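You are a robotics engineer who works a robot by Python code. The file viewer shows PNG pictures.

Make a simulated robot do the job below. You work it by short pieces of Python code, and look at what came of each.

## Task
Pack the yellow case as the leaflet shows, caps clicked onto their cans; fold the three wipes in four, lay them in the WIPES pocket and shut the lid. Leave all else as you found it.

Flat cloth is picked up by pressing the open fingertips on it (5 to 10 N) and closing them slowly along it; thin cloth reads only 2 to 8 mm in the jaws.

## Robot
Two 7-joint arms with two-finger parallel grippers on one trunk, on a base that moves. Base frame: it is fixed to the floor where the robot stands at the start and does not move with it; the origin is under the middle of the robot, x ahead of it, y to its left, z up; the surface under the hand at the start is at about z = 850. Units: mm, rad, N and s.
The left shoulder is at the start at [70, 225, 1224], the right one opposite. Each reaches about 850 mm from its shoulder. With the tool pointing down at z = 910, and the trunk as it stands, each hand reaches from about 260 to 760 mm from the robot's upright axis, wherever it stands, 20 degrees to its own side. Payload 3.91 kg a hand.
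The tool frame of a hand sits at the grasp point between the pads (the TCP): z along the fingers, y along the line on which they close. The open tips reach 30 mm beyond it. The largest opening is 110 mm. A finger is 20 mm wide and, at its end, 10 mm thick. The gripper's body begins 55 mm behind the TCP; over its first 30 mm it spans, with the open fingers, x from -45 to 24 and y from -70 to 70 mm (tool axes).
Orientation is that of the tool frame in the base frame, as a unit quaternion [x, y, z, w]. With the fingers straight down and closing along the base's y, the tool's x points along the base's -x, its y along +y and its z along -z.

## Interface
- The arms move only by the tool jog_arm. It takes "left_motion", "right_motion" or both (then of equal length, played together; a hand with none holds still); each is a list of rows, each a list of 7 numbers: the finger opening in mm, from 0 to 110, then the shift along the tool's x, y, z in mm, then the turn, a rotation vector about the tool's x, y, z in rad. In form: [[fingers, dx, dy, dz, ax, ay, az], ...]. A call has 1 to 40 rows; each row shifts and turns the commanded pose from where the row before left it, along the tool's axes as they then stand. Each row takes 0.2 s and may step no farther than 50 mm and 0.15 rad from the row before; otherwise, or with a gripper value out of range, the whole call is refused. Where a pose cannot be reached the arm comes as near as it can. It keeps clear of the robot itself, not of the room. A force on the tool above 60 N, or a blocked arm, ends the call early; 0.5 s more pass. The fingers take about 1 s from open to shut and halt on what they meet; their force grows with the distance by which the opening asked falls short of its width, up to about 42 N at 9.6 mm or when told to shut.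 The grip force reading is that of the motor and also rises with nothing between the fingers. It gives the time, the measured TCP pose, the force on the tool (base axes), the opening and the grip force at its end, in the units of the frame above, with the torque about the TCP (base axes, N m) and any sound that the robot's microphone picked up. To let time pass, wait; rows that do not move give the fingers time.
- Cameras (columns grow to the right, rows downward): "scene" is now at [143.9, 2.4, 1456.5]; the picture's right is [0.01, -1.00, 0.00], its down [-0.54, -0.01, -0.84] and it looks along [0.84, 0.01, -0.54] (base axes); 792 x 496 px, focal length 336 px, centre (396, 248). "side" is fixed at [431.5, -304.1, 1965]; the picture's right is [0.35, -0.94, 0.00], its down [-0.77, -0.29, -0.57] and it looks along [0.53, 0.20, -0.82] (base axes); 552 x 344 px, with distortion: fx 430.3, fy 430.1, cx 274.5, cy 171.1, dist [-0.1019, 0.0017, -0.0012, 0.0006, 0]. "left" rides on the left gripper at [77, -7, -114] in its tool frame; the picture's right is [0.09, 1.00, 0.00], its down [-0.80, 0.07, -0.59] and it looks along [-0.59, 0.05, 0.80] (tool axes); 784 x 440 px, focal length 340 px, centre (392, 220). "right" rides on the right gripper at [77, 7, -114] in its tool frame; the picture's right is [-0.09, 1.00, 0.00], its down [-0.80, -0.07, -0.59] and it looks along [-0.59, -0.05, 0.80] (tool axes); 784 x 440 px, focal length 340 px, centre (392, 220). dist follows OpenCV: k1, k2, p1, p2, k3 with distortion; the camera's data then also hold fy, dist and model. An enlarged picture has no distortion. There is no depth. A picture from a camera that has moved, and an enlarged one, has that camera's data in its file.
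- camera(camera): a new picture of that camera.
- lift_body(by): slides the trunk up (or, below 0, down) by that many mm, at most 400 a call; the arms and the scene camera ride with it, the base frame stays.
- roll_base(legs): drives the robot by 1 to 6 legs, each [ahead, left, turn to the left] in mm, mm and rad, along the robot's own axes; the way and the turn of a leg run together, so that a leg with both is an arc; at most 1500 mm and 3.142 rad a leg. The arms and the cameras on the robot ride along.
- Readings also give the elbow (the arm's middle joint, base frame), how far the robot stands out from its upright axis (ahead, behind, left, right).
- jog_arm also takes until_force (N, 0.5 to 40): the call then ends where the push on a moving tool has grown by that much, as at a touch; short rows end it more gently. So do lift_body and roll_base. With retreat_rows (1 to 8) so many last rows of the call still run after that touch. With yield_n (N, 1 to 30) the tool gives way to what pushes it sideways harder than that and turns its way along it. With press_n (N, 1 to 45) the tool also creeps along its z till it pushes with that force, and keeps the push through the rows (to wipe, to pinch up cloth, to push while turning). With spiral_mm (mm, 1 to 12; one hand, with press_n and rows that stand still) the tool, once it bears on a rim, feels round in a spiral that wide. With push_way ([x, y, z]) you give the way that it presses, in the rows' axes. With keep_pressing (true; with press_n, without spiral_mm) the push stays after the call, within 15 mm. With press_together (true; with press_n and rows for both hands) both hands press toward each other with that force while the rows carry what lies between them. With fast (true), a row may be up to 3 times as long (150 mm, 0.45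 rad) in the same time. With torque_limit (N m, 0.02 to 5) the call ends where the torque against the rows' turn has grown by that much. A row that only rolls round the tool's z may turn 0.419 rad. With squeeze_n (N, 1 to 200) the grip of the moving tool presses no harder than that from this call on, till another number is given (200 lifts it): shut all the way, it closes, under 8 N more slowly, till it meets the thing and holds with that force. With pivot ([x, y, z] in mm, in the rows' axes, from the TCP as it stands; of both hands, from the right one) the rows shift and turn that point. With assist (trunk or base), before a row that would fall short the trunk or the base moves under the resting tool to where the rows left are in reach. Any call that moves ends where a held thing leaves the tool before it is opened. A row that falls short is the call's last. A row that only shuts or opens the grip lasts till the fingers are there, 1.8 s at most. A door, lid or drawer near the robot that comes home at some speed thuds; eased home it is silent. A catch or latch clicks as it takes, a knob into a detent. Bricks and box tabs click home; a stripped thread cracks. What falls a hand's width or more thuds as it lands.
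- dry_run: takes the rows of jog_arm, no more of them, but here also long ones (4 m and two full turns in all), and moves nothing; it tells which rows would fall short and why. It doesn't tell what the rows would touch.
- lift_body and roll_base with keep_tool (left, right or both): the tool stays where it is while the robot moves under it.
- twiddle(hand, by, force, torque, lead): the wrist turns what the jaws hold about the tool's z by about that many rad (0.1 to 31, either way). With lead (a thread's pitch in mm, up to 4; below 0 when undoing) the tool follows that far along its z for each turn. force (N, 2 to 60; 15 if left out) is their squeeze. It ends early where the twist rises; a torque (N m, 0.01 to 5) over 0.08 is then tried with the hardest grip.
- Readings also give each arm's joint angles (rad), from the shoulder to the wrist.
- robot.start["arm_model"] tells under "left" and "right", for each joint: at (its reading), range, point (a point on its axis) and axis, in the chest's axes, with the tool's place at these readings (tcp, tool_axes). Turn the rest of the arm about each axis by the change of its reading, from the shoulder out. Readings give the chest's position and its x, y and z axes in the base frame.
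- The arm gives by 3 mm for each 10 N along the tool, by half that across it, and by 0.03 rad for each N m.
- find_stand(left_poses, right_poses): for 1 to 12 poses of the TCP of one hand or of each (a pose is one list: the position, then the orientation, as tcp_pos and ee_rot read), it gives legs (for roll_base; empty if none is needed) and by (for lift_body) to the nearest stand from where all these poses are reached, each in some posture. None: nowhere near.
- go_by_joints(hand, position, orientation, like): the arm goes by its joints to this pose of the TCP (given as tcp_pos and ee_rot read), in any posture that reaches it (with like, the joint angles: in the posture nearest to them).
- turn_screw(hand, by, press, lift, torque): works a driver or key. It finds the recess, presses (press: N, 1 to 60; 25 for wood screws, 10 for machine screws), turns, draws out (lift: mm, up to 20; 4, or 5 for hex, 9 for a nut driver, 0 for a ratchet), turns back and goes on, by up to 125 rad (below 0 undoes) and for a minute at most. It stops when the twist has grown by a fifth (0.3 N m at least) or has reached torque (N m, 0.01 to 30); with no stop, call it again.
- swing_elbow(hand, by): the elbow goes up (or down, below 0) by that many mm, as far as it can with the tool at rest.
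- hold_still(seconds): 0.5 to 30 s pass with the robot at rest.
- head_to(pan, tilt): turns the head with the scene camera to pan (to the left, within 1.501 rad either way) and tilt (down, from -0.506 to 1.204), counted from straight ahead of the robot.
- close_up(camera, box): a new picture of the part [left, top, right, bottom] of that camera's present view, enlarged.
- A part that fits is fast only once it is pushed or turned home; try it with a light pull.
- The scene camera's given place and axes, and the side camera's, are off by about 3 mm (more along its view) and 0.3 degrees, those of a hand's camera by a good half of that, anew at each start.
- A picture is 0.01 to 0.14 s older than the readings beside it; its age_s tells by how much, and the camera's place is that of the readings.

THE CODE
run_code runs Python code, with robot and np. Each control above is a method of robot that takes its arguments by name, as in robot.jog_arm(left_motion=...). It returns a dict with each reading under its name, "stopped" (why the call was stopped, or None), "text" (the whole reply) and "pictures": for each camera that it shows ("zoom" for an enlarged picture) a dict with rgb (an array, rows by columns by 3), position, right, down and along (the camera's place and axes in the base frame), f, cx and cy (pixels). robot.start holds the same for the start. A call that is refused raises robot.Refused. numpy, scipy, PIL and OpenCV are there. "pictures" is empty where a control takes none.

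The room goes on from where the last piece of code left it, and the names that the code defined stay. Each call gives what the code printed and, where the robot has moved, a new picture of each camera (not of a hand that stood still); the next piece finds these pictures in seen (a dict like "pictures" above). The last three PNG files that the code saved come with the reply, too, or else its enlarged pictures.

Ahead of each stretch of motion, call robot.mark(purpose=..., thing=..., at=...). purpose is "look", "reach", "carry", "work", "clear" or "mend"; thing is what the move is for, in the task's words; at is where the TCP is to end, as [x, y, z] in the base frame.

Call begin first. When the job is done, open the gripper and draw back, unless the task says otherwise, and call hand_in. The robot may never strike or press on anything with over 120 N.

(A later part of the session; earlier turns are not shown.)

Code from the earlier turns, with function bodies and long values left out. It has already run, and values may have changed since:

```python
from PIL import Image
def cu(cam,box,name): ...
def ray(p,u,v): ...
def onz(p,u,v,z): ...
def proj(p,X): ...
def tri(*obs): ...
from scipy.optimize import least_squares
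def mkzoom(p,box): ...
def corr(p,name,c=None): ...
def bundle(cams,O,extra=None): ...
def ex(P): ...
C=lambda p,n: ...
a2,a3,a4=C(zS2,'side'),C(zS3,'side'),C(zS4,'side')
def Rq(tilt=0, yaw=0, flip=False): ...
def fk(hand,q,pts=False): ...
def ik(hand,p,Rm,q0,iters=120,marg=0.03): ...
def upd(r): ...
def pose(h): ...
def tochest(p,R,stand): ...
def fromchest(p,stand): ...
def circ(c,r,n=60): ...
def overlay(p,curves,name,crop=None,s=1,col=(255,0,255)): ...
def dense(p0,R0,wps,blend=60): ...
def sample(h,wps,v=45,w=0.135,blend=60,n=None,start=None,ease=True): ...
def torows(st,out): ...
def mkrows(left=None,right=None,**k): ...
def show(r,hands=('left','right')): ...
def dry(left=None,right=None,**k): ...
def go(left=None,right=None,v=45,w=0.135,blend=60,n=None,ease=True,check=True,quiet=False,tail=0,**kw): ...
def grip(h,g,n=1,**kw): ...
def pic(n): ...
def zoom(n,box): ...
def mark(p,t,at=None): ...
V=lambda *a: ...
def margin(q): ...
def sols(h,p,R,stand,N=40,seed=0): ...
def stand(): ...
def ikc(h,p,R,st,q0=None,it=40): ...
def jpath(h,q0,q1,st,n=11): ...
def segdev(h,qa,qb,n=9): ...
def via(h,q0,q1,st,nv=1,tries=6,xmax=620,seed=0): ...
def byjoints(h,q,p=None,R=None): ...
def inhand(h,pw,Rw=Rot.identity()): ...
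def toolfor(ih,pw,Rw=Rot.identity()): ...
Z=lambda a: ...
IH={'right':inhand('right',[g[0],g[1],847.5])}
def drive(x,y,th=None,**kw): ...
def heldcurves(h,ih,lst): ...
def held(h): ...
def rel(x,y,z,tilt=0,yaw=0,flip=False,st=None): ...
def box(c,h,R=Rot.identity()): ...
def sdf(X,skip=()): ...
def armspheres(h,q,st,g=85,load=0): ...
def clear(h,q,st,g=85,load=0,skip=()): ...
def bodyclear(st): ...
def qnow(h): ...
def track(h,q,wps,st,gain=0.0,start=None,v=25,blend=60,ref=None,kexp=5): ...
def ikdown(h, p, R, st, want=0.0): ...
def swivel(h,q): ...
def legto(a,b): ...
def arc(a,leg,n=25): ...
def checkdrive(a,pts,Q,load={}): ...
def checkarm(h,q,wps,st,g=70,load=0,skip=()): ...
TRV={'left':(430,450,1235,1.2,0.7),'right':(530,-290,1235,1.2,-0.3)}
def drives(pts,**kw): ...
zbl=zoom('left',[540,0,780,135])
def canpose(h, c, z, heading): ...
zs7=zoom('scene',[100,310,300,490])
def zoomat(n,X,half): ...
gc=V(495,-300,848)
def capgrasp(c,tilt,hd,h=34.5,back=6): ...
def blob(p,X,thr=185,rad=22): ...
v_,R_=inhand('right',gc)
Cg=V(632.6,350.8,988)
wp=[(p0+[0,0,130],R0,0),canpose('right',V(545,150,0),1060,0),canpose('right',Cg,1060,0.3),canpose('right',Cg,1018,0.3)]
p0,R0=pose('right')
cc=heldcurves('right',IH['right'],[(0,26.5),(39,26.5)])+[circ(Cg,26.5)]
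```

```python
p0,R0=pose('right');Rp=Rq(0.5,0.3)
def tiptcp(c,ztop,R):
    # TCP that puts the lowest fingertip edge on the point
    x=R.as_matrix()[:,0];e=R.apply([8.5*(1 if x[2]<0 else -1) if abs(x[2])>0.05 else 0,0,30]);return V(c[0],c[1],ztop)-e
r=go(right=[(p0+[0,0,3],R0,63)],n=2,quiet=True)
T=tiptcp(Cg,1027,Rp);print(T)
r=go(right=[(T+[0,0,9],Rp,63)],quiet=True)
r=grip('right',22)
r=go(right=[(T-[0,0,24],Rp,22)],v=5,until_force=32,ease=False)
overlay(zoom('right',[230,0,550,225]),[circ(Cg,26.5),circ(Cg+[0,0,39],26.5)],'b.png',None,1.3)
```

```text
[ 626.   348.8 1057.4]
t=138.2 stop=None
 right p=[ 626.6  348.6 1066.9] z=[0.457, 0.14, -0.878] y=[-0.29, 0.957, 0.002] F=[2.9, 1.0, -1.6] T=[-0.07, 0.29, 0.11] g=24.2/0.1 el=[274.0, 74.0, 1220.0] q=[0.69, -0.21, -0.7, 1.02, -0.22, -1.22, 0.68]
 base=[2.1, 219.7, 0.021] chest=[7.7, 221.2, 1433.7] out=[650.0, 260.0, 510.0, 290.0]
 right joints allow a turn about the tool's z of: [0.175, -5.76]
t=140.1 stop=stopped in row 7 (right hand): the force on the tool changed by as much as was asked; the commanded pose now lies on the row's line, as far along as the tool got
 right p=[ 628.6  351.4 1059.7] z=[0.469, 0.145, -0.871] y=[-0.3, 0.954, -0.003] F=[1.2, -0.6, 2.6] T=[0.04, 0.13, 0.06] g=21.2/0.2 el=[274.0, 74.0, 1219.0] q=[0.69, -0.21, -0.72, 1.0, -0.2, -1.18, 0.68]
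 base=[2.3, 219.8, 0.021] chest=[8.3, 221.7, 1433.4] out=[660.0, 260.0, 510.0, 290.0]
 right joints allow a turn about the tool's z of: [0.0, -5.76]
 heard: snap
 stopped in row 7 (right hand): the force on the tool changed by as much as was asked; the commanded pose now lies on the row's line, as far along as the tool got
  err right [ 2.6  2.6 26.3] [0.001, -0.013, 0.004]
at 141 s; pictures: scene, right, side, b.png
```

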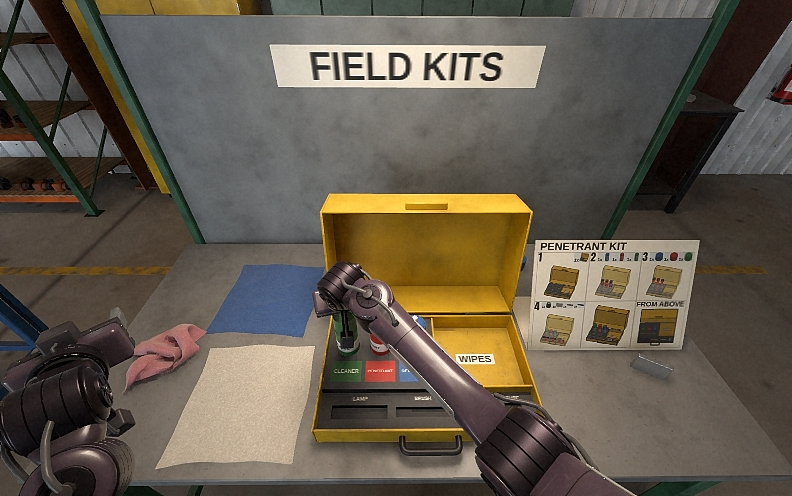

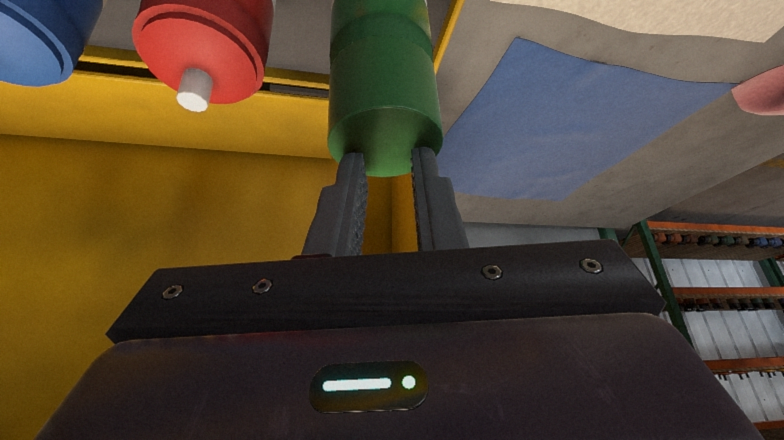

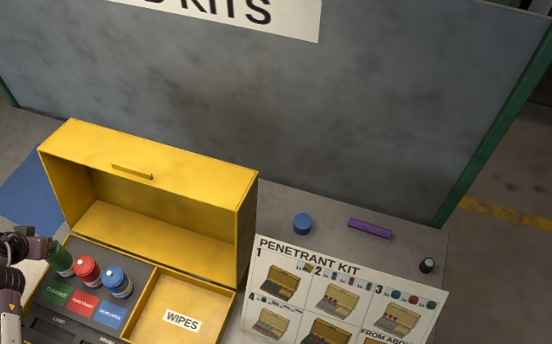

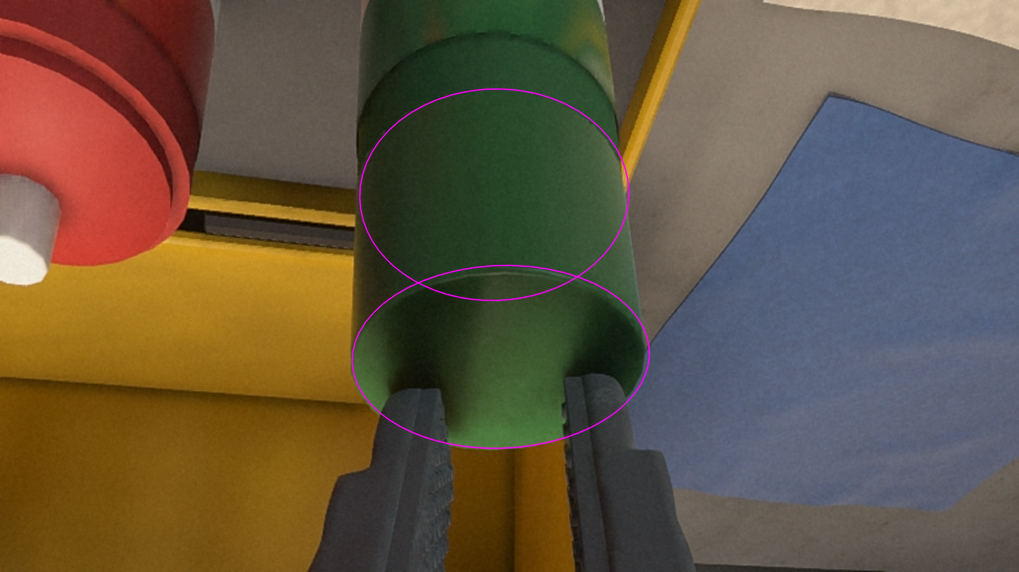

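```python
def lightpull(h,Cc,R,op=63):
    p0,R0=pose(h);hd=np.arctan2(*R.as_matrix()[[1,0],2]);tl=np.arccos(-R.as_matrix()[2,2])
    G=V(Cc[0]-5*np.cos(hd),Cc[1]-5*np.sin(hd),988+30*np.cos(tl)+10*np.sin(tl)+5)
    go(**{h:[(p0+[0,0,4],R,op)]},n=4,quiet=True)
    go(**{h:[(G,R,op)]},v=20,quiet=True)
    grip(h,0,squeeze_n=10)
    a=pic('side');za=zoomat('side',Cc-[0,0,30],30);ha=pic(h);p1=pose(h)[0]
    r=go(**{h:[(p1+[0,0,6],R,0)]},v=3,until_force=8,tail=2)
    zb=zoomat('side',Cc-[0,0,30],30);hb=pic(h)
    Image.fromarray(np.hstack([ha['rgb'][0:260,260:520],hb['rgb'][0:260,260:520]])).resize((1040,520),Image.BICUBIC).save('a.png')
    Image.fromarray(np.hstack([za['rgb'],zb['rgb']])).save('b.png')
    return p1
mark('work','green cap',[627,349,1024])
p1=lightpull('right',Cg,Rp)
```

```text
t=144.3 stop=None
 right p=[ 627.9  349.4 1024.3] z=[0.465, 0.139, -0.874] y=[-0.288, 0.958, -0.001] F=[1.2, 1.2, 0.6] T=[-0.31, 0.38, -0.05] g=52.3/6.6 el=[273.0, 77.0, 1220.0] q=[0.69, -0.22, -0.74, 0.9, -0.16, -1.1, 0.68]
 base=[2.1, 219.7, 0.021] chest=[7.5, 221.2, 1433.8] out=[660.0, 260.0, 510.0, 290.0]
 right joints allow a turn about the tool's z of: [0.0, -5.411]
t=145.6 stop=None
 right p=[ 628.5  348.9 1029.9] z=[0.453, 0.141, -0.88] y=[-0.298, 0.955, 0.0] F=[0.4, 0.6, -3.9] T=[-0.23, 0.21, 0.05] g=52.3/7.5 el=[273.0, 78.0, 1220.0] q=[0.69, -0.22, -0.72, 0.91, -0.18, -1.12, 0.67]
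 base=[2.1, 219.7, 0.021] chest=[8.2, 221.4, 1433.7] out=[660.0, 260.0, 510.0, 290.0]
 right joints allow a turn about the tool's z of: [0.0, -5.585]
  err right [ 0.6 -0.5 -0.4] [-0.001, 0.005, 0.002]
at 146 s; pictures: scene, right, side, a.png, b.png
```

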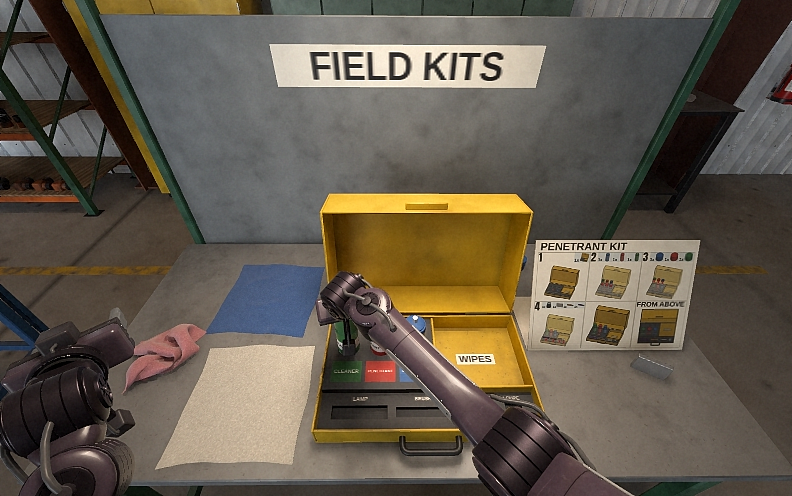

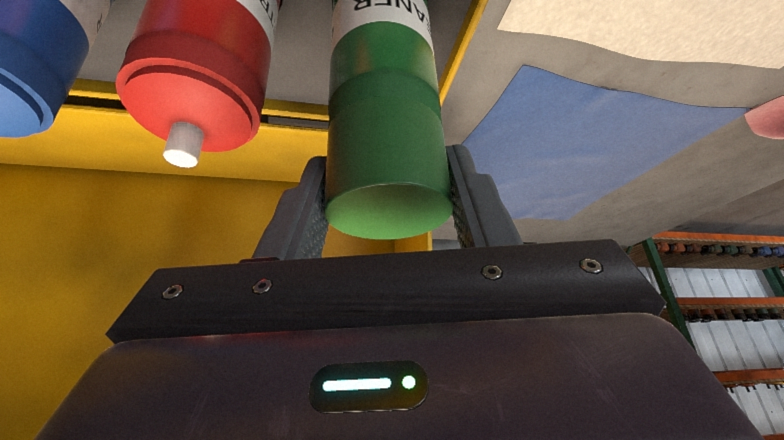

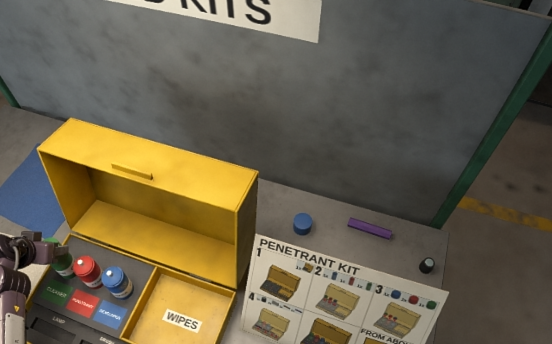

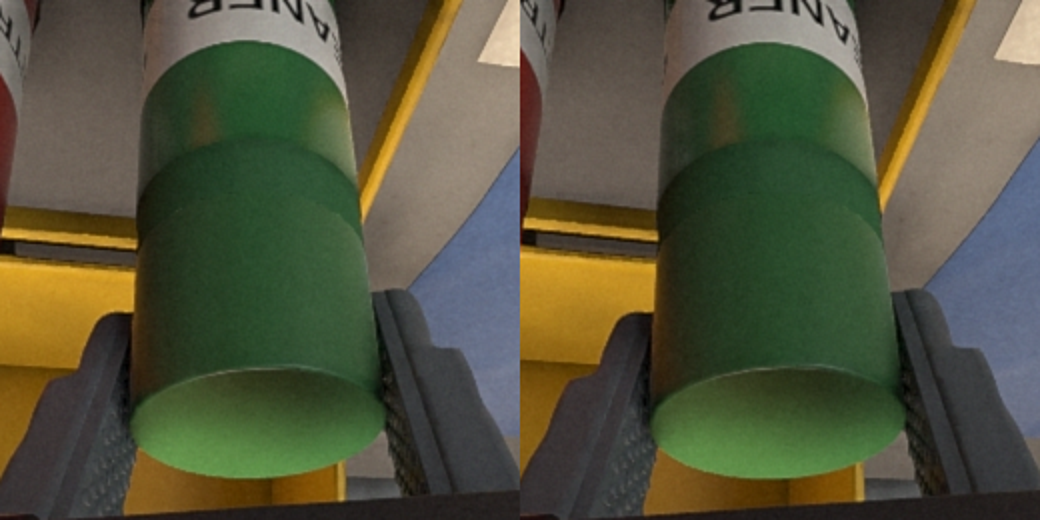

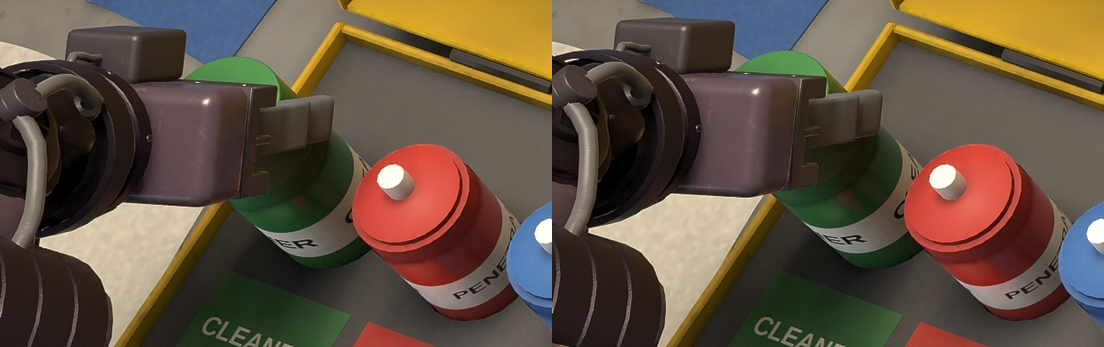

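```python
r=go(right=[(p1,Rp,0)],v=4,quiet=True)
mark('clear','green cap',rel(*TRV['right'])[0])
r=grip('right',64)
p0,R0=pose('right')
r=go(right=[(p0+[-15,-5,70],R0,64),(V(560,150,1160),Rq(0.8,0.1),76),rel(*TRV['right'])],blend=[50,120])
print('brush',onz(zbl,100,98,848),onz(zbl,207,73,848),onz(zbl,266,55,848),onz(zbl,490,2,848))
for zz in(862,864,866): print(zz,onz(zbl,96,166,zz),onz(zbl,102,197,zz),onz(zbl,207,149,zz),onz(zbl,209,185,zz),onz(zbl,590,111,zz))
print('lamp',onz(zs7,416,315,874),onz(zs7,481,437,874),'bcap',onz(zs7,278,248,887),tri((zs7,278,248),(a2,320,242)),'rcap',onz(zs7,255,52,887))
```

```text
t=148.0 stop=None
 right p=[ 627.2  351.2 1024.7] z=[0.46, 0.146, -0.876] y=[-0.297, 0.955, 0.003] F=[2.3, 0.6, -0.5] T=[-0.19, 0.51, 0.09] g=64.2/0.1 el=[272.0, 78.0, 1220.0] q=[0.69, -0.22, -0.74, 0.9, -0.17, -1.1, 0.67]
 base=[2.1, 219.7, 0.021] chest=[7.7, 221.4, 1433.8] out=[660.0, 260.0, 510.0, 290.0]
 right joints allow a turn about the tool's z of: [0.0, -5.411]
t=152.2 stop=None
 right p=[ 517.9  -90.3 1240.3] z=[0.882, -0.302, -0.362] y=[0.323, 0.946, -0.001] F=[2.4, 0.1, -2.3] T=[-0.09, 0.16, 0.02] g=76.2/0.0 el=[114.0, -292.0, 1352.0] q=[0.16, 1.33, -0.69, 2.34, 0.55, -1.17, 1.06]
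 base=[2.1, 219.7, 0.021] chest=[6.4, 218.2, 1433.4] out=[550.0, 260.0, 510.0, 590.0]
 right joints allow a turn about the tool's z of: [3.316, -4.363]
  err right [-0.8 -0.8  0.3] [-0.001, -0.0, -0.0]
brush [954.4  68.7 848. ] [930.3  64.9 848. ] [918.2  61.1 848. ] [876.4  54.3 848. ]
862 [954.1  77.6 862. ] [951.4  96.  862. ] [928.1  76.5 862. ] [924.7  96.8 862. ] [848.   83.1 862. ]
864 [954.3  73.7 864. ] [951.6  91.9 864. ] [928.5  72.6 864. ] [925.2  92.6 864. ] [849.4  79.2 864. ]
866 [954.4  69.8 866. ] [951.8  87.8 866. ] [929.   68.7 866. ] [925.7  88.5 866. ] [850.8  75.2 866. ]
lamp [1053.9 -304.   874. ] [1053.1 -422.6  874. ] bcap [ 995.9 -179.3  887. ] (array([ 996.8, -181.8,  890.5]), [0.5, 0.5]) rcap [1042.9   48.4  887. ]
at 152 s; pictures: scene, right, side
```

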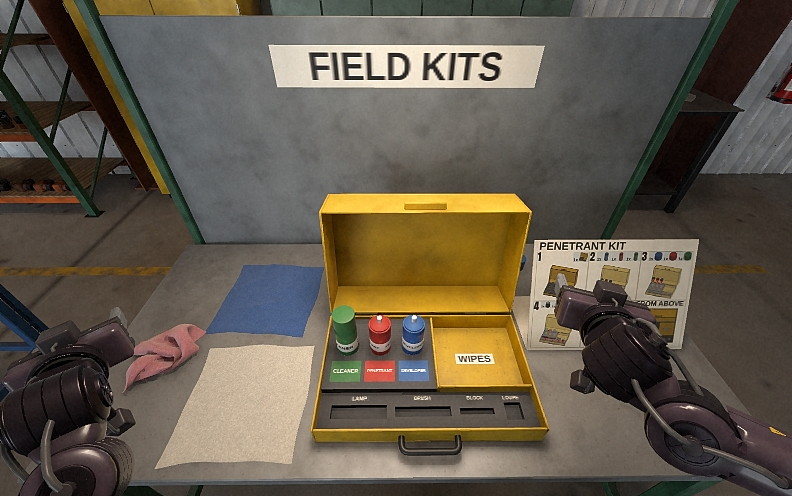

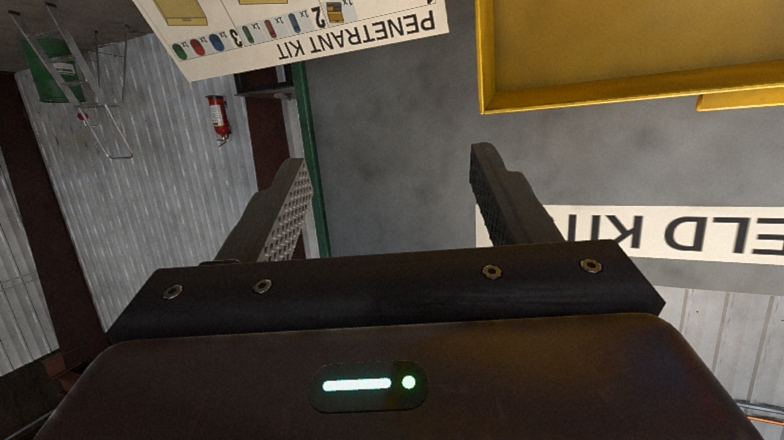

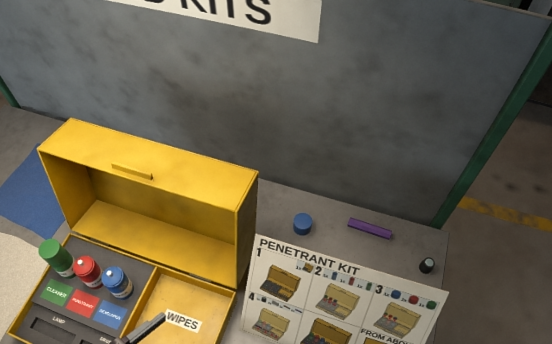

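```python
BCAP=V(997,-181,848);RCAP=V(1043.3,50,848)
mark('reach','blue cap',capgrasp(BCAP,0.6,np.radians(92))[0])
r=upd(robot.swing_elbow(hand='right',by=-165));show(r,['right'])
Qs={h:qnow(h) for h in('left','right')}
stR=checkdrive(stand(),[(30,-700,0),(718,-895,110)],Qs)
G,RG=capgrasp(BCAP,0.65,np.radians(92),33.5);zt=RG.as_matrix()[:,2]
q=checkarm('right',Qs['right'],[(V(970,-290,1120),Rq(0.9,np.radians(92))),(G-zt*85,RG),(G,RG)],stR,76,skip=('table',))
for L,dz in(((1045,-875,40),-170),((1060,-875,45),-190)):
    stL=checkdrive(stR,[(605,-1160,76),L],Qs)
    st2=(*stL[:3],stL[3]+dz);print('low',clear('left',Qs['left'],st2),bodyclear(st2))
    G,RG=capgrasp(RCAP,0.8,np.radians(80),32);zt=RG.as_matrix()[:,2]
    q=checkarm('left',Qs['left'],[(V(1010,-150,1000),Rq(0.95,np.radians(85))),(G-zt*75,RG)],st2,74)
    q=checkarm('left',q,[(G,RG)],st2,74,skip=('table',))
```

```text
t=153.9 stop=None
 right p=[ 517.5  -88.4 1241. ] z=[0.881, -0.303, -0.362] y=[0.325, 0.946, -0.003] F=[1.1, -0.2, -2.1] T=[-0.09, 0.08, -0.16] g=76.2/0.1 el=[60.0, -180.0, 1190.0] q=[-0.17, 0.64, -0.24, 2.33, 0.74, -1.02, 0.19]
 base=[2.1, 219.7, 0.021] chest=[5.6, 220.3, 1433.7] out=[550.0, 260.0, 510.0, 470.0]
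 to (30, -700) leg [18.24, -919.96, -0.02] body (106, 'legR') {'left': (279, 'case', 11), 'right': (239, 'lid', 23)}
 to (718, -895) leg [275.25, -791.5, 1.92] body (42, 'legR') {'left': (313, 'leaflet', 20), 'right': (54, 'board', 3)}
  right worst 0.1 clear (53, 'board', 15) end (53, 'board', 15) [0.22, 0.44, 0.15, 0.9, -0.32, -0.51, 0.44] margin 0.2
 to (605, -1160) leg [-262.56, 128.59, -0.59] body (42, 'legR') {'left': (355, 'table', 11), 'right': (54, 'board', 3)}
 to (1045, -875) leg [482.76, -225.81, -0.63] body (27, 'board') {'left': (-20, 'board', 20), 'right': (61, 'board', 23)}
low (-20, 'board', 20) (27, 'board')
  left worst 0.1 clear (-8, 'board', 12) end (19, 'board', 12) [0.26, 0.47, 0.61, 1.29, -0.29, -0.95, 0.38] margin 0.17
  left worst 0.1 clear (8, 'board', 12) end (8, 'board', 12) [0.48, 0.57, 0.46, 0.82, -0.19, -0.7, 0.3] margin 0.79
 to (605, -1160) leg [-262.56, 128.59, -0.59] body (42, 'legR') {'left': (355, 'table', 11), 'right': (54, 'board', 3)}
 to (1060, -875) leg [477.91, -258.82, -0.54] body (23, 'board') {'left': (15, 'board', 12), 'right': (52, 'board', 23)}
low (15, 'board', 12) (23, 'board')
  left worst 0.2 clear (19, 'board', 12) end (19, 'board', 12) [0.36, 0.43, 0.54, 1.28, -0.27, -0.99, 0.3] margin 0.18
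  left worst 0.0 clear (8, 'board', 12) end (8, 'board', 12) [0.57, 0.52, 0.4, 0.82, -0.18, -0.74, 0.24] margin 0.79
at 154 s; pictures: scene, side
```

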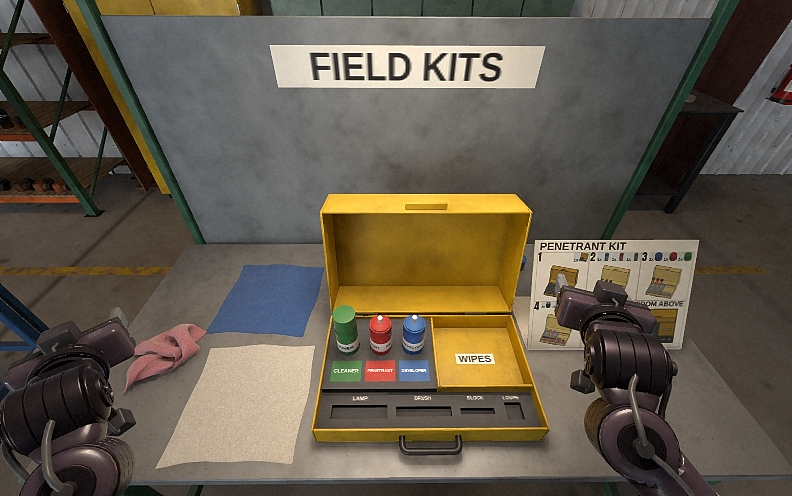

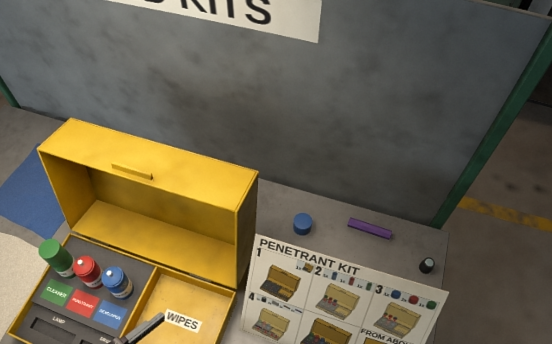

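```python
r=drives([(30,-700,0),(712,-900,110)])
G,RG=capgrasp(BCAP,0.65,np.radians(92),33.5);zt=RG.as_matrix()[:,2]
wp=[(V(970,-290,1120),Rq(0.9,np.radians(92)),76),(G-zt*80,RG,76)]
q=checkarm('right',qnow('right'),wp,stand(),76);checkarm('right',q,[(G,RG)],stand(),76,skip=('table',))
assert min(clear('right',x,stand())[0] for x in track('right',qnow('right'),wp,stand())[0])>20
r=go(right=wp,blend=80)
z=zoomat('right',BCAP+[0,0,25],80)
overlay(z,[circ(BCAP,26.5),circ(BCAP+[0,0,39],26.5)],'a.png',None,1.3)
```

```text
t=164.1 stop=None
 left p=[ 130.1 -650.3 1235.8] z=[-0.806, 0.469, -0.361] y=[-0.501, -0.866, -0.006] F=[0.0, -1.1, -2.0] T=[0.01, 0.43, -0.12] g=72.3/0.2 el=[371.0, -1051.0, 1186.0] q=[-0.46, 0.47, 0.15, 2.39, 0.79, -0.97, 0.11]
 right p=[ 826.8 -310.3 1240.2] z=[0.0, 0.932, -0.364] y=[-1.0, 0.0, 0.0] F=[0.0, 2.1, -1.9] T=[-0.11, -0.29, -0.07] g=76.2/0.0 el=[1061.0, -714.0, 1190.0] q=[-0.17, 0.64, -0.24, 2.32, 0.74, -1.02, 0.19]
 base=[703.8, -897.6, 1.915] chest=[700.8, -894.7, 1433.6] out=[550.0, 260.0, 510.0, 480.0]
 cut short: leg 2
  right worst 0.1 clear (53, 'board', 15) end (53, 'board', 15) [-0.04, 0.46, 0.31, 1.34, -0.47, -0.69, 0.59] margin 0.2
  right worst 0.0 clear (53, 'board', 15) end (53, 'board', 15) [0.24, 0.46, 0.15, 0.86, -0.34, -0.49, 0.44] margin 0.83
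t=167.1 stop=None
 right p=[ 998.6 -234.1  946. ] z=[-0.026, 0.609, -0.793] y=[-0.999, -0.038, 0.003] F=[-0.4, 0.4, -1.0] T=[-0.1, -0.08, -0.08] g=76.2/0.1 el=[1011.0, -700.0, 1165.0] q=[-0.04, 0.44, 0.34, 1.35, -0.48, -0.7, 0.56]
 base=[703.9, -897.5, 1.915] chest=[701.3, -894.3, 1433.6] out=[560.0, 260.0, 510.0, 560.0]
 right joints allow a turn about the tool's z of: [2.967, -4.712]
  err right [-0.3  1.3  0.8] [0.005, 0.004, 0.004]
at 167 s; pictures: scene, right, left, side, a.png
```

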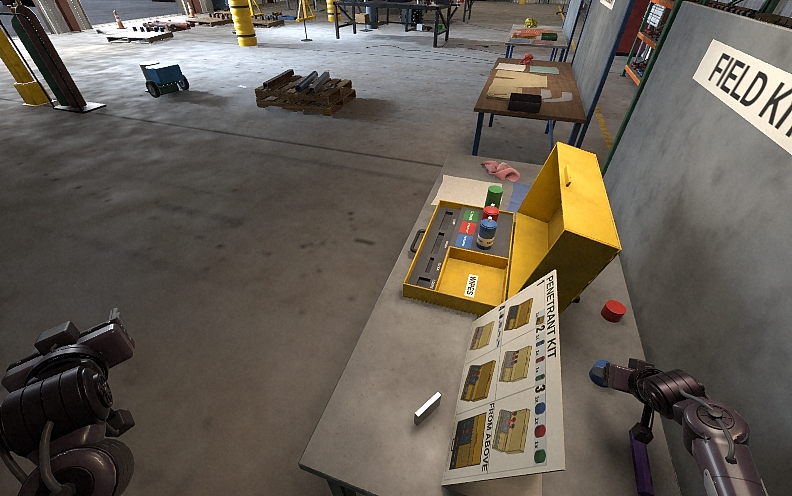

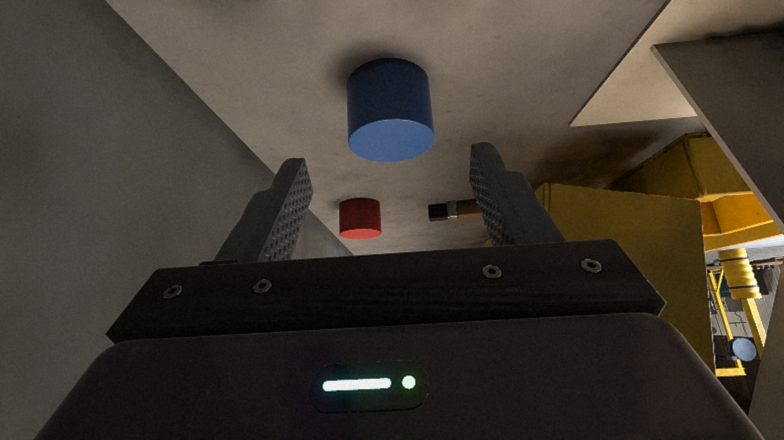

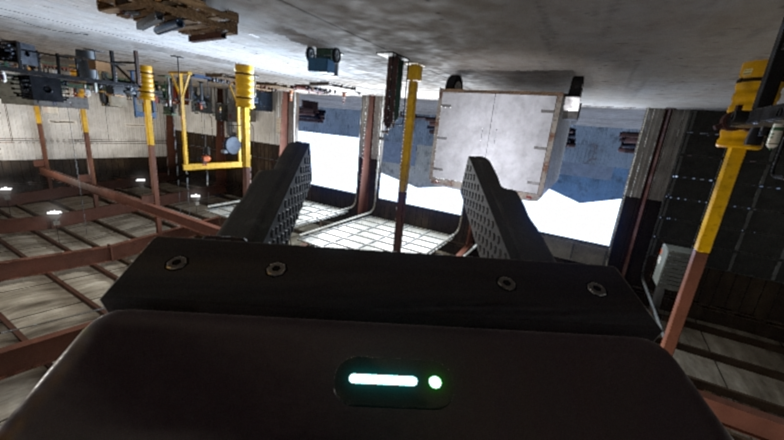

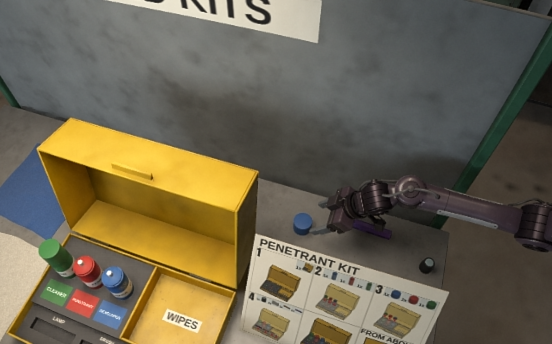

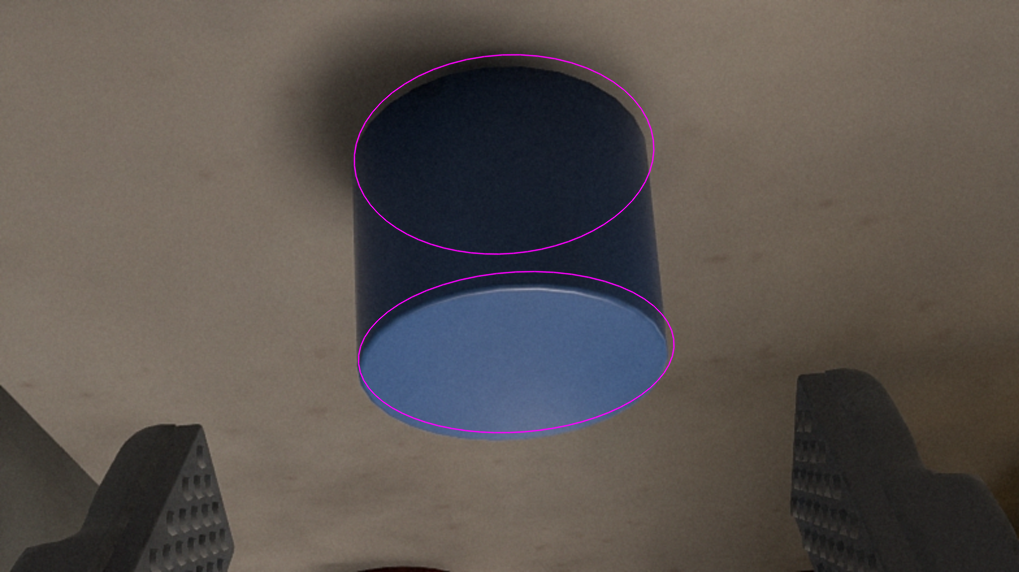

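```python
def fitcirc(p,pts,z,r=None):
    X=np.array([onz(p,u,v,z)[:2] for u,v in pts])
    f=lambda x:np.linalg.norm(X-x[:2],axis=1)-(r if r else x[2])
    s=least_squares(f,np.r_[X.mean(0),26.]);return s.x,s.fun
pts=np.array([(359,368),(530,288),(667,350),(497,439),(420,305),(620,303),(410,423),(600,418)])/1.3
print(fitcirc(z,pts,887.3),fitcirc(z,np.array([(512,66),(400,102),(620,98),(645,140)])/1.3,848,26.5))
c=fitcirc(z,pts,887.3)[0];BCAP=V(c[0],c[1]-0.7,848)
G,RG=capgrasp(BCAP,0.65,np.radians(92),34)
r=go(right=[(G,RG,72)],v=30)
r=grip('right',0,squeeze_n=10)
v_,R_=inhand('right',BCAP);print(v_);v_[1]=0;IH['right']=(v_,R_)
overlay(zoom('right',[270,85,510,265]),heldcurves('right',IH['right'],[(0,26.5),(39,26.5)]),'a.png',None,1.3)
```

```text
(array([ 997.8, -178.6,   25.8]), array([ 0.2, -0.6,  0.6,  0.2,  0.2,  0.1, -0.1, -0.6])) (array([ 997.3, -178.3,   26. ]), array([ 0.3, -0.4,  0.3, -0.6]))
t=168.4 stop=None
 right p=[ 999.2 -185.8  881.6] z=[-0.018, 0.603, -0.797] y=[-0.999, -0.032, -0.002] F=[-0.4, 1.5, -0.4] T=[-0.24, -0.19, 0.02] g=73.2/0.1 el=[987.0, -630.0, 1178.0] q=[0.24, 0.46, 0.18, 0.86, -0.34, -0.5, 0.42]
 base=[703.9, -897.5, 1.915] chest=[701.3, -894.0, 1433.7] out=[600.0, 260.0, 510.0, 580.0]
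 right joints allow a turn about the tool's z of: [5.585, -5.411]
  err right [ 1.1 -0.5 -0.4] [-0.002, -0.002, -0.003]
t=170.8 stop=None
 right p=[ 998.6 -185.9  881.5] z=[-0.015, 0.605, -0.796] y=[-1.0, -0.031, -0.005] F=[-2.6, 1.9, -1.2] T=[-0.15, -0.31, -0.13] g=49.7/7.8 el=[987.0, -630.0, 1178.0] q=[0.24, 0.45, 0.18, 0.87, -0.33, -0.5, 0.42]
 base=[703.9, -897.5, 1.915] chest=[701.1, -894.1, 1433.7] out=[600.0, 260.0, 510.0, 570.0]
 right joints allow a turn about the tool's z of: [5.585, -5.411]
[15.   0.7 30.7]
at 171 s; pictures: scene, right, side, a.png
```

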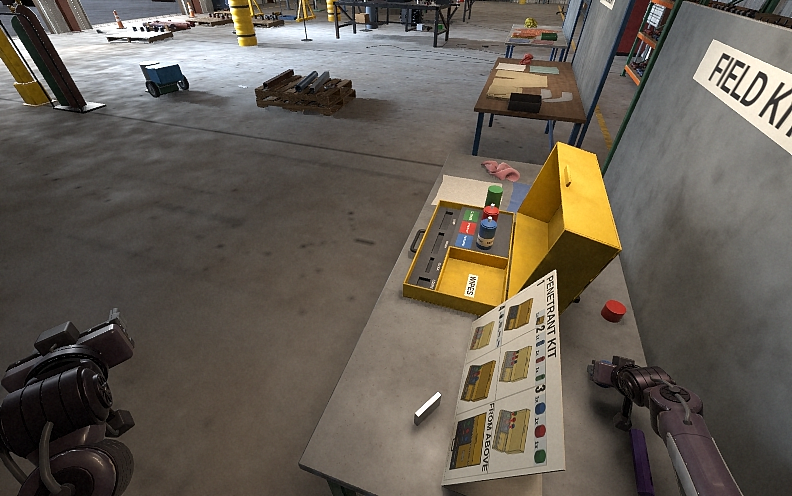

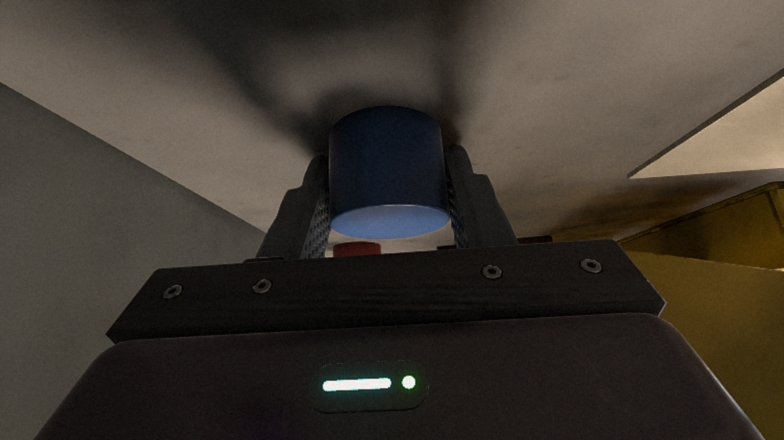

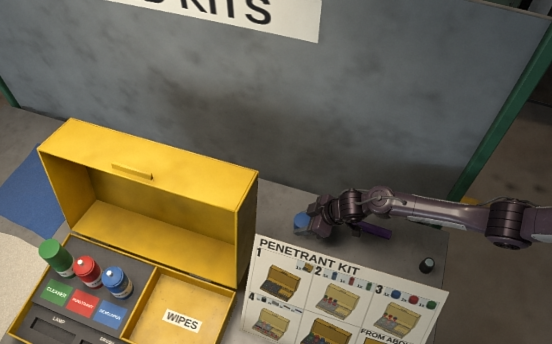

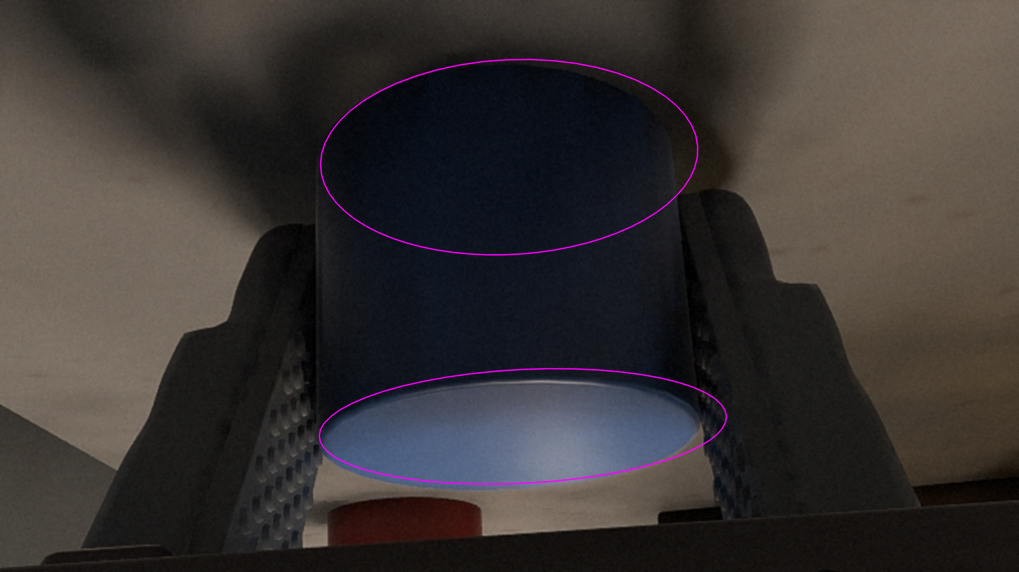

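```python
Cb=V(637.8,186,988);Cr=V(635.2,267.8,988)
mark('carry','blue cap',[632,186,1022])
p0,R0=pose('right')
wp=[(p0+[0,-20,70],R0,0),(V(950,-260,1150),Rq(0.95,np.radians(92))),rel(*TRV['right'])]
checkarm('right',qnow('right'),wp,stand(),55,skip=('table',))
r=go(right=wp)
Qs={h:qnow(h) for h in('left','right')}
checkdrive(stand(),[(595,-1165,76),(1028,-900,46)],Qs,{'right':40})
assert clear('right',Qs['right'],stand())[0]>25
mark('reach','red cap',capgrasp(RCAP,0.8,np.radians(74),32)[0])
r=drives([(595,-1165,76),(1028,-900,46)])
for dz in(-190,-230):
    st2=(*stand()[:3],stand()[3]+dz);print('low',clear('left',qnow('left'),st2),bodyclear(st2))
    G,RG=capgrasp(RCAP,0.8,np.radians(74),32);zt=RG.as_matrix()[:,2]
    q=checkarm('left',qnow('left'),[(V(1005,-130,990),Rq(0.95,np.radians(80))),(G-zt*75,RG)],st2,74)
    q=checkarm('left',q,[(G,RG)],st2,70,skip=('table',))
```

```text
right worst 0.2 clear (49, 'board', 12) end (55, 'board', 3) [-0.18, 0.69, -0.24, 2.32, 0.7, -1.03, 0.27] margin 0.19
t=173.6 stop=None
 right p=[ 831.7 -308.4 1240.6] z=[0.005, 0.93, -0.366] y=[-1.0, 0.005, 0.0] F=[-0.3, 3.1, -3.4] T=[-0.09, -0.18, -0.06] g=49.7/8.1 el=[1081.0, -705.0, 1208.0] q=[-0.18, 0.73, -0.24, 2.32, 0.7, -1.05, 0.32]
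 base=[703.9, -897.5, 1.915] chest=[700.7, -894.8, 1433.6] out=[550.0, 260.0, 510.0, 500.0]
 right joints allow a turn about the tool's z of: [1.92, -4.538]
  err right [-1.3  1.   0.6] [-0.004, 0.0, 0.001]
 to (595, -1165) leg [-265.55, 123.9, -0.59] body (44, 'legR') {'left': (359, 'table', 11), 'right': (46, 'board', 3)}
 to (1028, -900) leg [446.78, -253.12, -0.52] body (56, 'legR') {'left': (56, 'leaflet', 11), 'right': (61, 'board', 23)}
t=178.9 stop=None
 left p=[ 996.7 -278.5 1236.1] z=[0.066, 0.93, -0.361] y=[-0.998, 0.068, -0.007] F=[0.7, -1.4, -3.3] T=[0.38, 0.11, 0.14] g=72.3/0.1 el=[742.0, -671.0, 1186.0] q=[-0.46, 0.47, 0.15, 2.39, 0.79, -0.97, 0.11]
 right p=[1612.9 -759.4 1240.7] z=[0.839, 0.402, -0.366] y=[-0.432, 0.902, 0.001] F=[2.0, 0.4, -1.8] T=[-0.2, 0.07, -0.01] g=49.7/8.2 el=[1364.0, -1157.0, 1208.0] q=[-0.18, 0.73, -0.23, 2.33, 0.7, -1.05, 0.32]
 base=[1024.7, -897.8, 0.812] chest=[1028.1, -898.3, 1433.6] out=[550.0, 260.0, 510.0, 500.0]
low (5, 'leaflet', 5) (54, 'legR')
  left worst 0.1 clear (2, 'leaflet', 2) end (2, 'leaflet', 2) [0.51, 0.47, 0.44, 1.09, -0.33, -0.92, 0.28] margin 0.19
  left worst 0.1 clear (3, 'leaflet', 2) end (13, 'board', 12) [0.84, 0.54, 0.27, 0.46, -0.2, -0.6, 0.14] margin 0.42
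low (18, 'leaflet', 5) (54, 'legR')
  left worst 0.2 clear (-2, 'table', 3) end (23, 'leaflet', 2) [0.56, 0.43, 0.49, 1.16, -0.32, -1.03, 0.21] margin 0.18
  left worst 0.1 clear (13, 'board', 12) end (13, 'board', 12) [0.79, 0.51, 0.34, 0.65, -0.2, -0.75, 0.11] margin 0.61
at 179 s; pictures: scene, right, left, side
```

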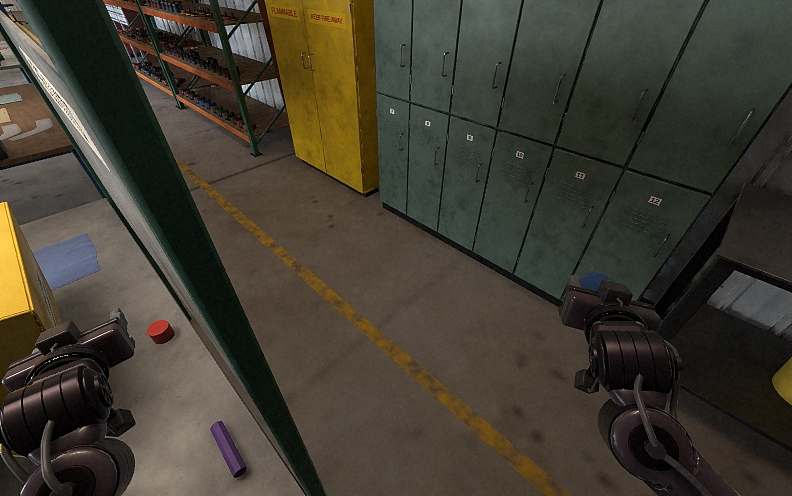

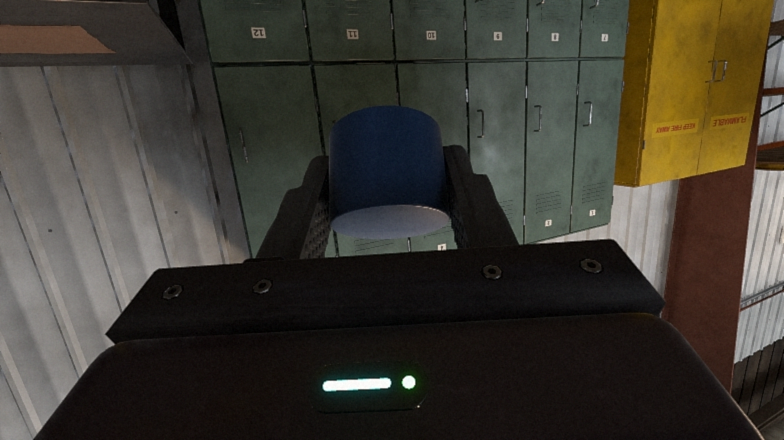

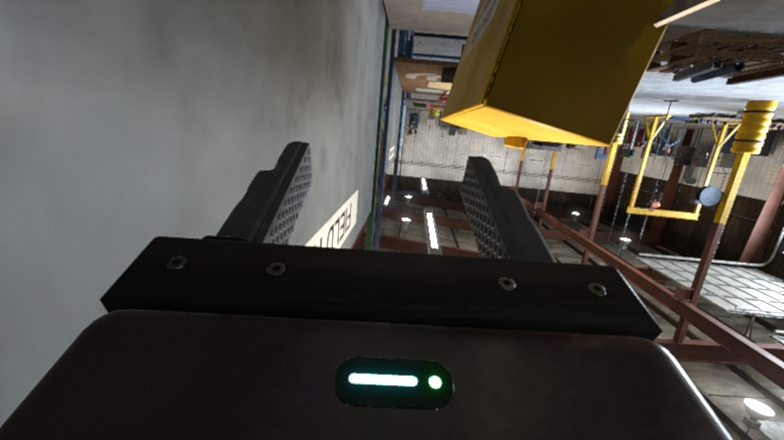

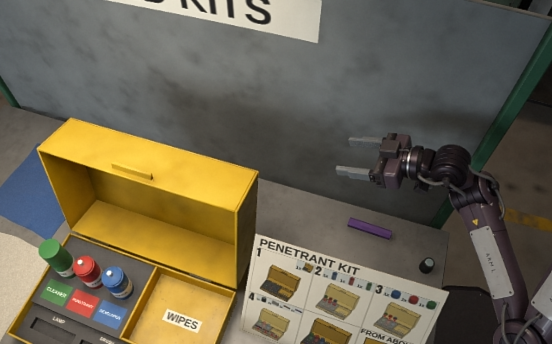

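```python
G,RG=capgrasp(RCAP,0.8,np.radians(76),32);zt=RG.as_matrix()[:,2];pre=G-zt*75
for b,dz in(((1024.7,-897.8,46.5),-210),((1050,-885,46.5),-200)):
    st1=(b[0],b[1],np.radians(b[2]),stand()[3]);print(bodyclear(st1),clear('left',qnow('left'),st1))
    q=checkarm('left',qnow('left'),[(pre-[0,0,dz],RG)],st1,74)
    print([clear('left',q,(*st1[:3],st1[3]+d),74) for d in np.linspace(0,dz,6)]);st2=(*st1[:3],st1[3]+dz)
    q=checkarm('left',q,[(G,RG)],st2,70,skip=('table',));print(bodyclear(st2),fromchest(fk('left',q,True)[2][3],st2))
```

```text
(54, 'legR') (66, 'board', 12)
  left worst 0.1 clear (-4, 'leaflet', 3) end (19, 'lid', 17) [0.52, 0.46, 0.43, 1.14, -0.3, -0.98, 0.29] margin 0.19
[(19, 'lid', 17), (26, 'board', 12), (8, 'leaflet', 3), (7, 'leaflet', 3), (4, 'leaflet', 2), (9, 'leaflet', 2)]
  left worst 0.2 clear (9, 'leaflet', 2) end (11, 'board', 12) [0.8, 0.53, 0.27, 0.58, -0.18, -0.68, 0.18] margin 0.54
(54, 'legR') [ 934.8 -436.8 1060.2]
(35, 'board') (41, 'board', 12)
  left worst 0.1 clear (3, 'leaflet', 3) end (19, 'lid', 17) [0.44, 0.47, 0.49, 1.2, -0.37, -0.97, 0.33] margin 0.19
[(19, 'lid', 17), (26, 'board', 12), (15, 'leaflet', 3), (18, 'leaflet', 3), (18, 'leaflet', 2), (22, 'leaflet', 2)]
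  left worst 0.1 clear (11, 'board', 12) end (11, 'board', 12) [0.68, 0.54, 0.33, 0.71, -0.24, -0.71, 0.23] margin 0.67
(35, 'board') [ 940.7 -438.6 1048.4]
at 179 s; pictures: none, as the robot has not moved
```

```python
r=drives([(1050,-885,46.5)])
dz=-200
wp=[(V(1020,-110,1225),Rq(0.95,np.radians(80)),74),(pre-[0,0,dz],RG,74)]
q=checkarm('left',qnow('left'),wp,stand(),74)
r=go(left=wp,blend=80)
cl=[clear('left',qnow('left'),(*stand()[:3],stand()[3]+d),74) for d in np.linspace(0,dz,6)];print(cl)
assert min(c[0] for c in cl)>8
r=upd(robot.lift_body(by=dz));show(r)
z=zoomat('left',RCAP+[0,0,25],80)
overlay(z,[circ(RCAP,26.5),circ(RCAP+[0,0,39.5],26.5)],'a.png',None,1.3)
```

```text
t=180.3 stop=None
 left p=[1023.9 -263.9 1235.2] z=[0.065, 0.93, -0.362] y=[-0.998, 0.068, -0.005] F=[-0.1, -1.4, -3.2] T=[0.52, 0.14, 0.03] g=72.3/0.1 el=[768.0, -658.0, 1186.0] q=[-0.46, 0.47, 0.15, 2.39, 0.79, -0.97, 0.11]
 right p=[1640.  -744.8 1239.5] z=[0.838, 0.402, -0.369] y=[-0.432, 0.902, 0.001] F=[-0.2, 1.9, -2.4] T=[-0.32, -0.04, -0.23] g=49.7/7.7 el=[1389.0, -1144.0, 1207.0] q=[-0.18, 0.73, -0.23, 2.32, 0.69, -1.05, 0.32]
 base=[1049.3, -887.1, 0.808] chest=[1055.0, -884.0, 1433.5] out=[550.0, 260.0, 510.0, 500.0]
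  left worst 0.2 clear (16, 'leaflet', 3) end (19, 'lid', 17) [0.46, 0.43, 0.53, 1.2, -0.32, -0.99, 0.23] margin 0.18
t=182.4 stop=None
 left p=[1026.3   -9.2 1132.3] z=[0.177, 0.698, -0.694] y=[-0.971, 0.241, -0.006] F=[0.4, 0.8, -0.9] T=[0.03, 0.2, 0.1] g=72.3/0.1 el=[939.0, -494.0, 1199.0] q=[0.47, 0.4, 0.58, 1.21, -0.3, -1.0, 0.17]
 base=[1049.3, -887.1, 0.808] chest=[1053.1, -883.7, 1433.6] out=[660.0, 260.0, 680.0, 500.0]
 left joints allow a turn about the tool's z of: [4.712, -5.76]
  err left [-2.5 -1.2  0. ] [0.003, -0.007, 0.001]
[(14, 'lid', 17), (23, 'lid', 17), (28, 'lid', 9), (30, 'board', 12), (30, 'board', 12), (30, 'board', 12)]
t=185.4 stop=None
 left p=[1025.4   -9.4  933.6] z=[0.176, 0.698, -0.695] y=[-0.971, 0.24, -0.005] F=[1.1, 1.1, -1.0] T=[0.11, 0.35, 0.24] g=72.3/0.1 el=[939.0, -492.0, 1000.0] q=[0.47, 0.41, 0.57, 1.21, -0.3, -1.0, 0.18]
 right p=[1637.  -746.1 1041.5] z=[0.84, 0.402, -0.365] y=[-0.432, 0.902, 0.0] F=[-0.2, 3.1, -1.0] T=[-0.35, 0.16, -0.15] g=49.7/7.5 el=[1389.0, -1144.0, 1008.0] q=[-0.18, 0.73, -0.24, 2.33, 0.7, -1.05, 0.32]
 base=[1049.3, -887.1, 0.808] chest=[1052.5, -884.8, 1233.7] out=[660.0, 260.0, 680.0, 500.0]
at 185 s; pictures: scene, right, left, side, a.png
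```

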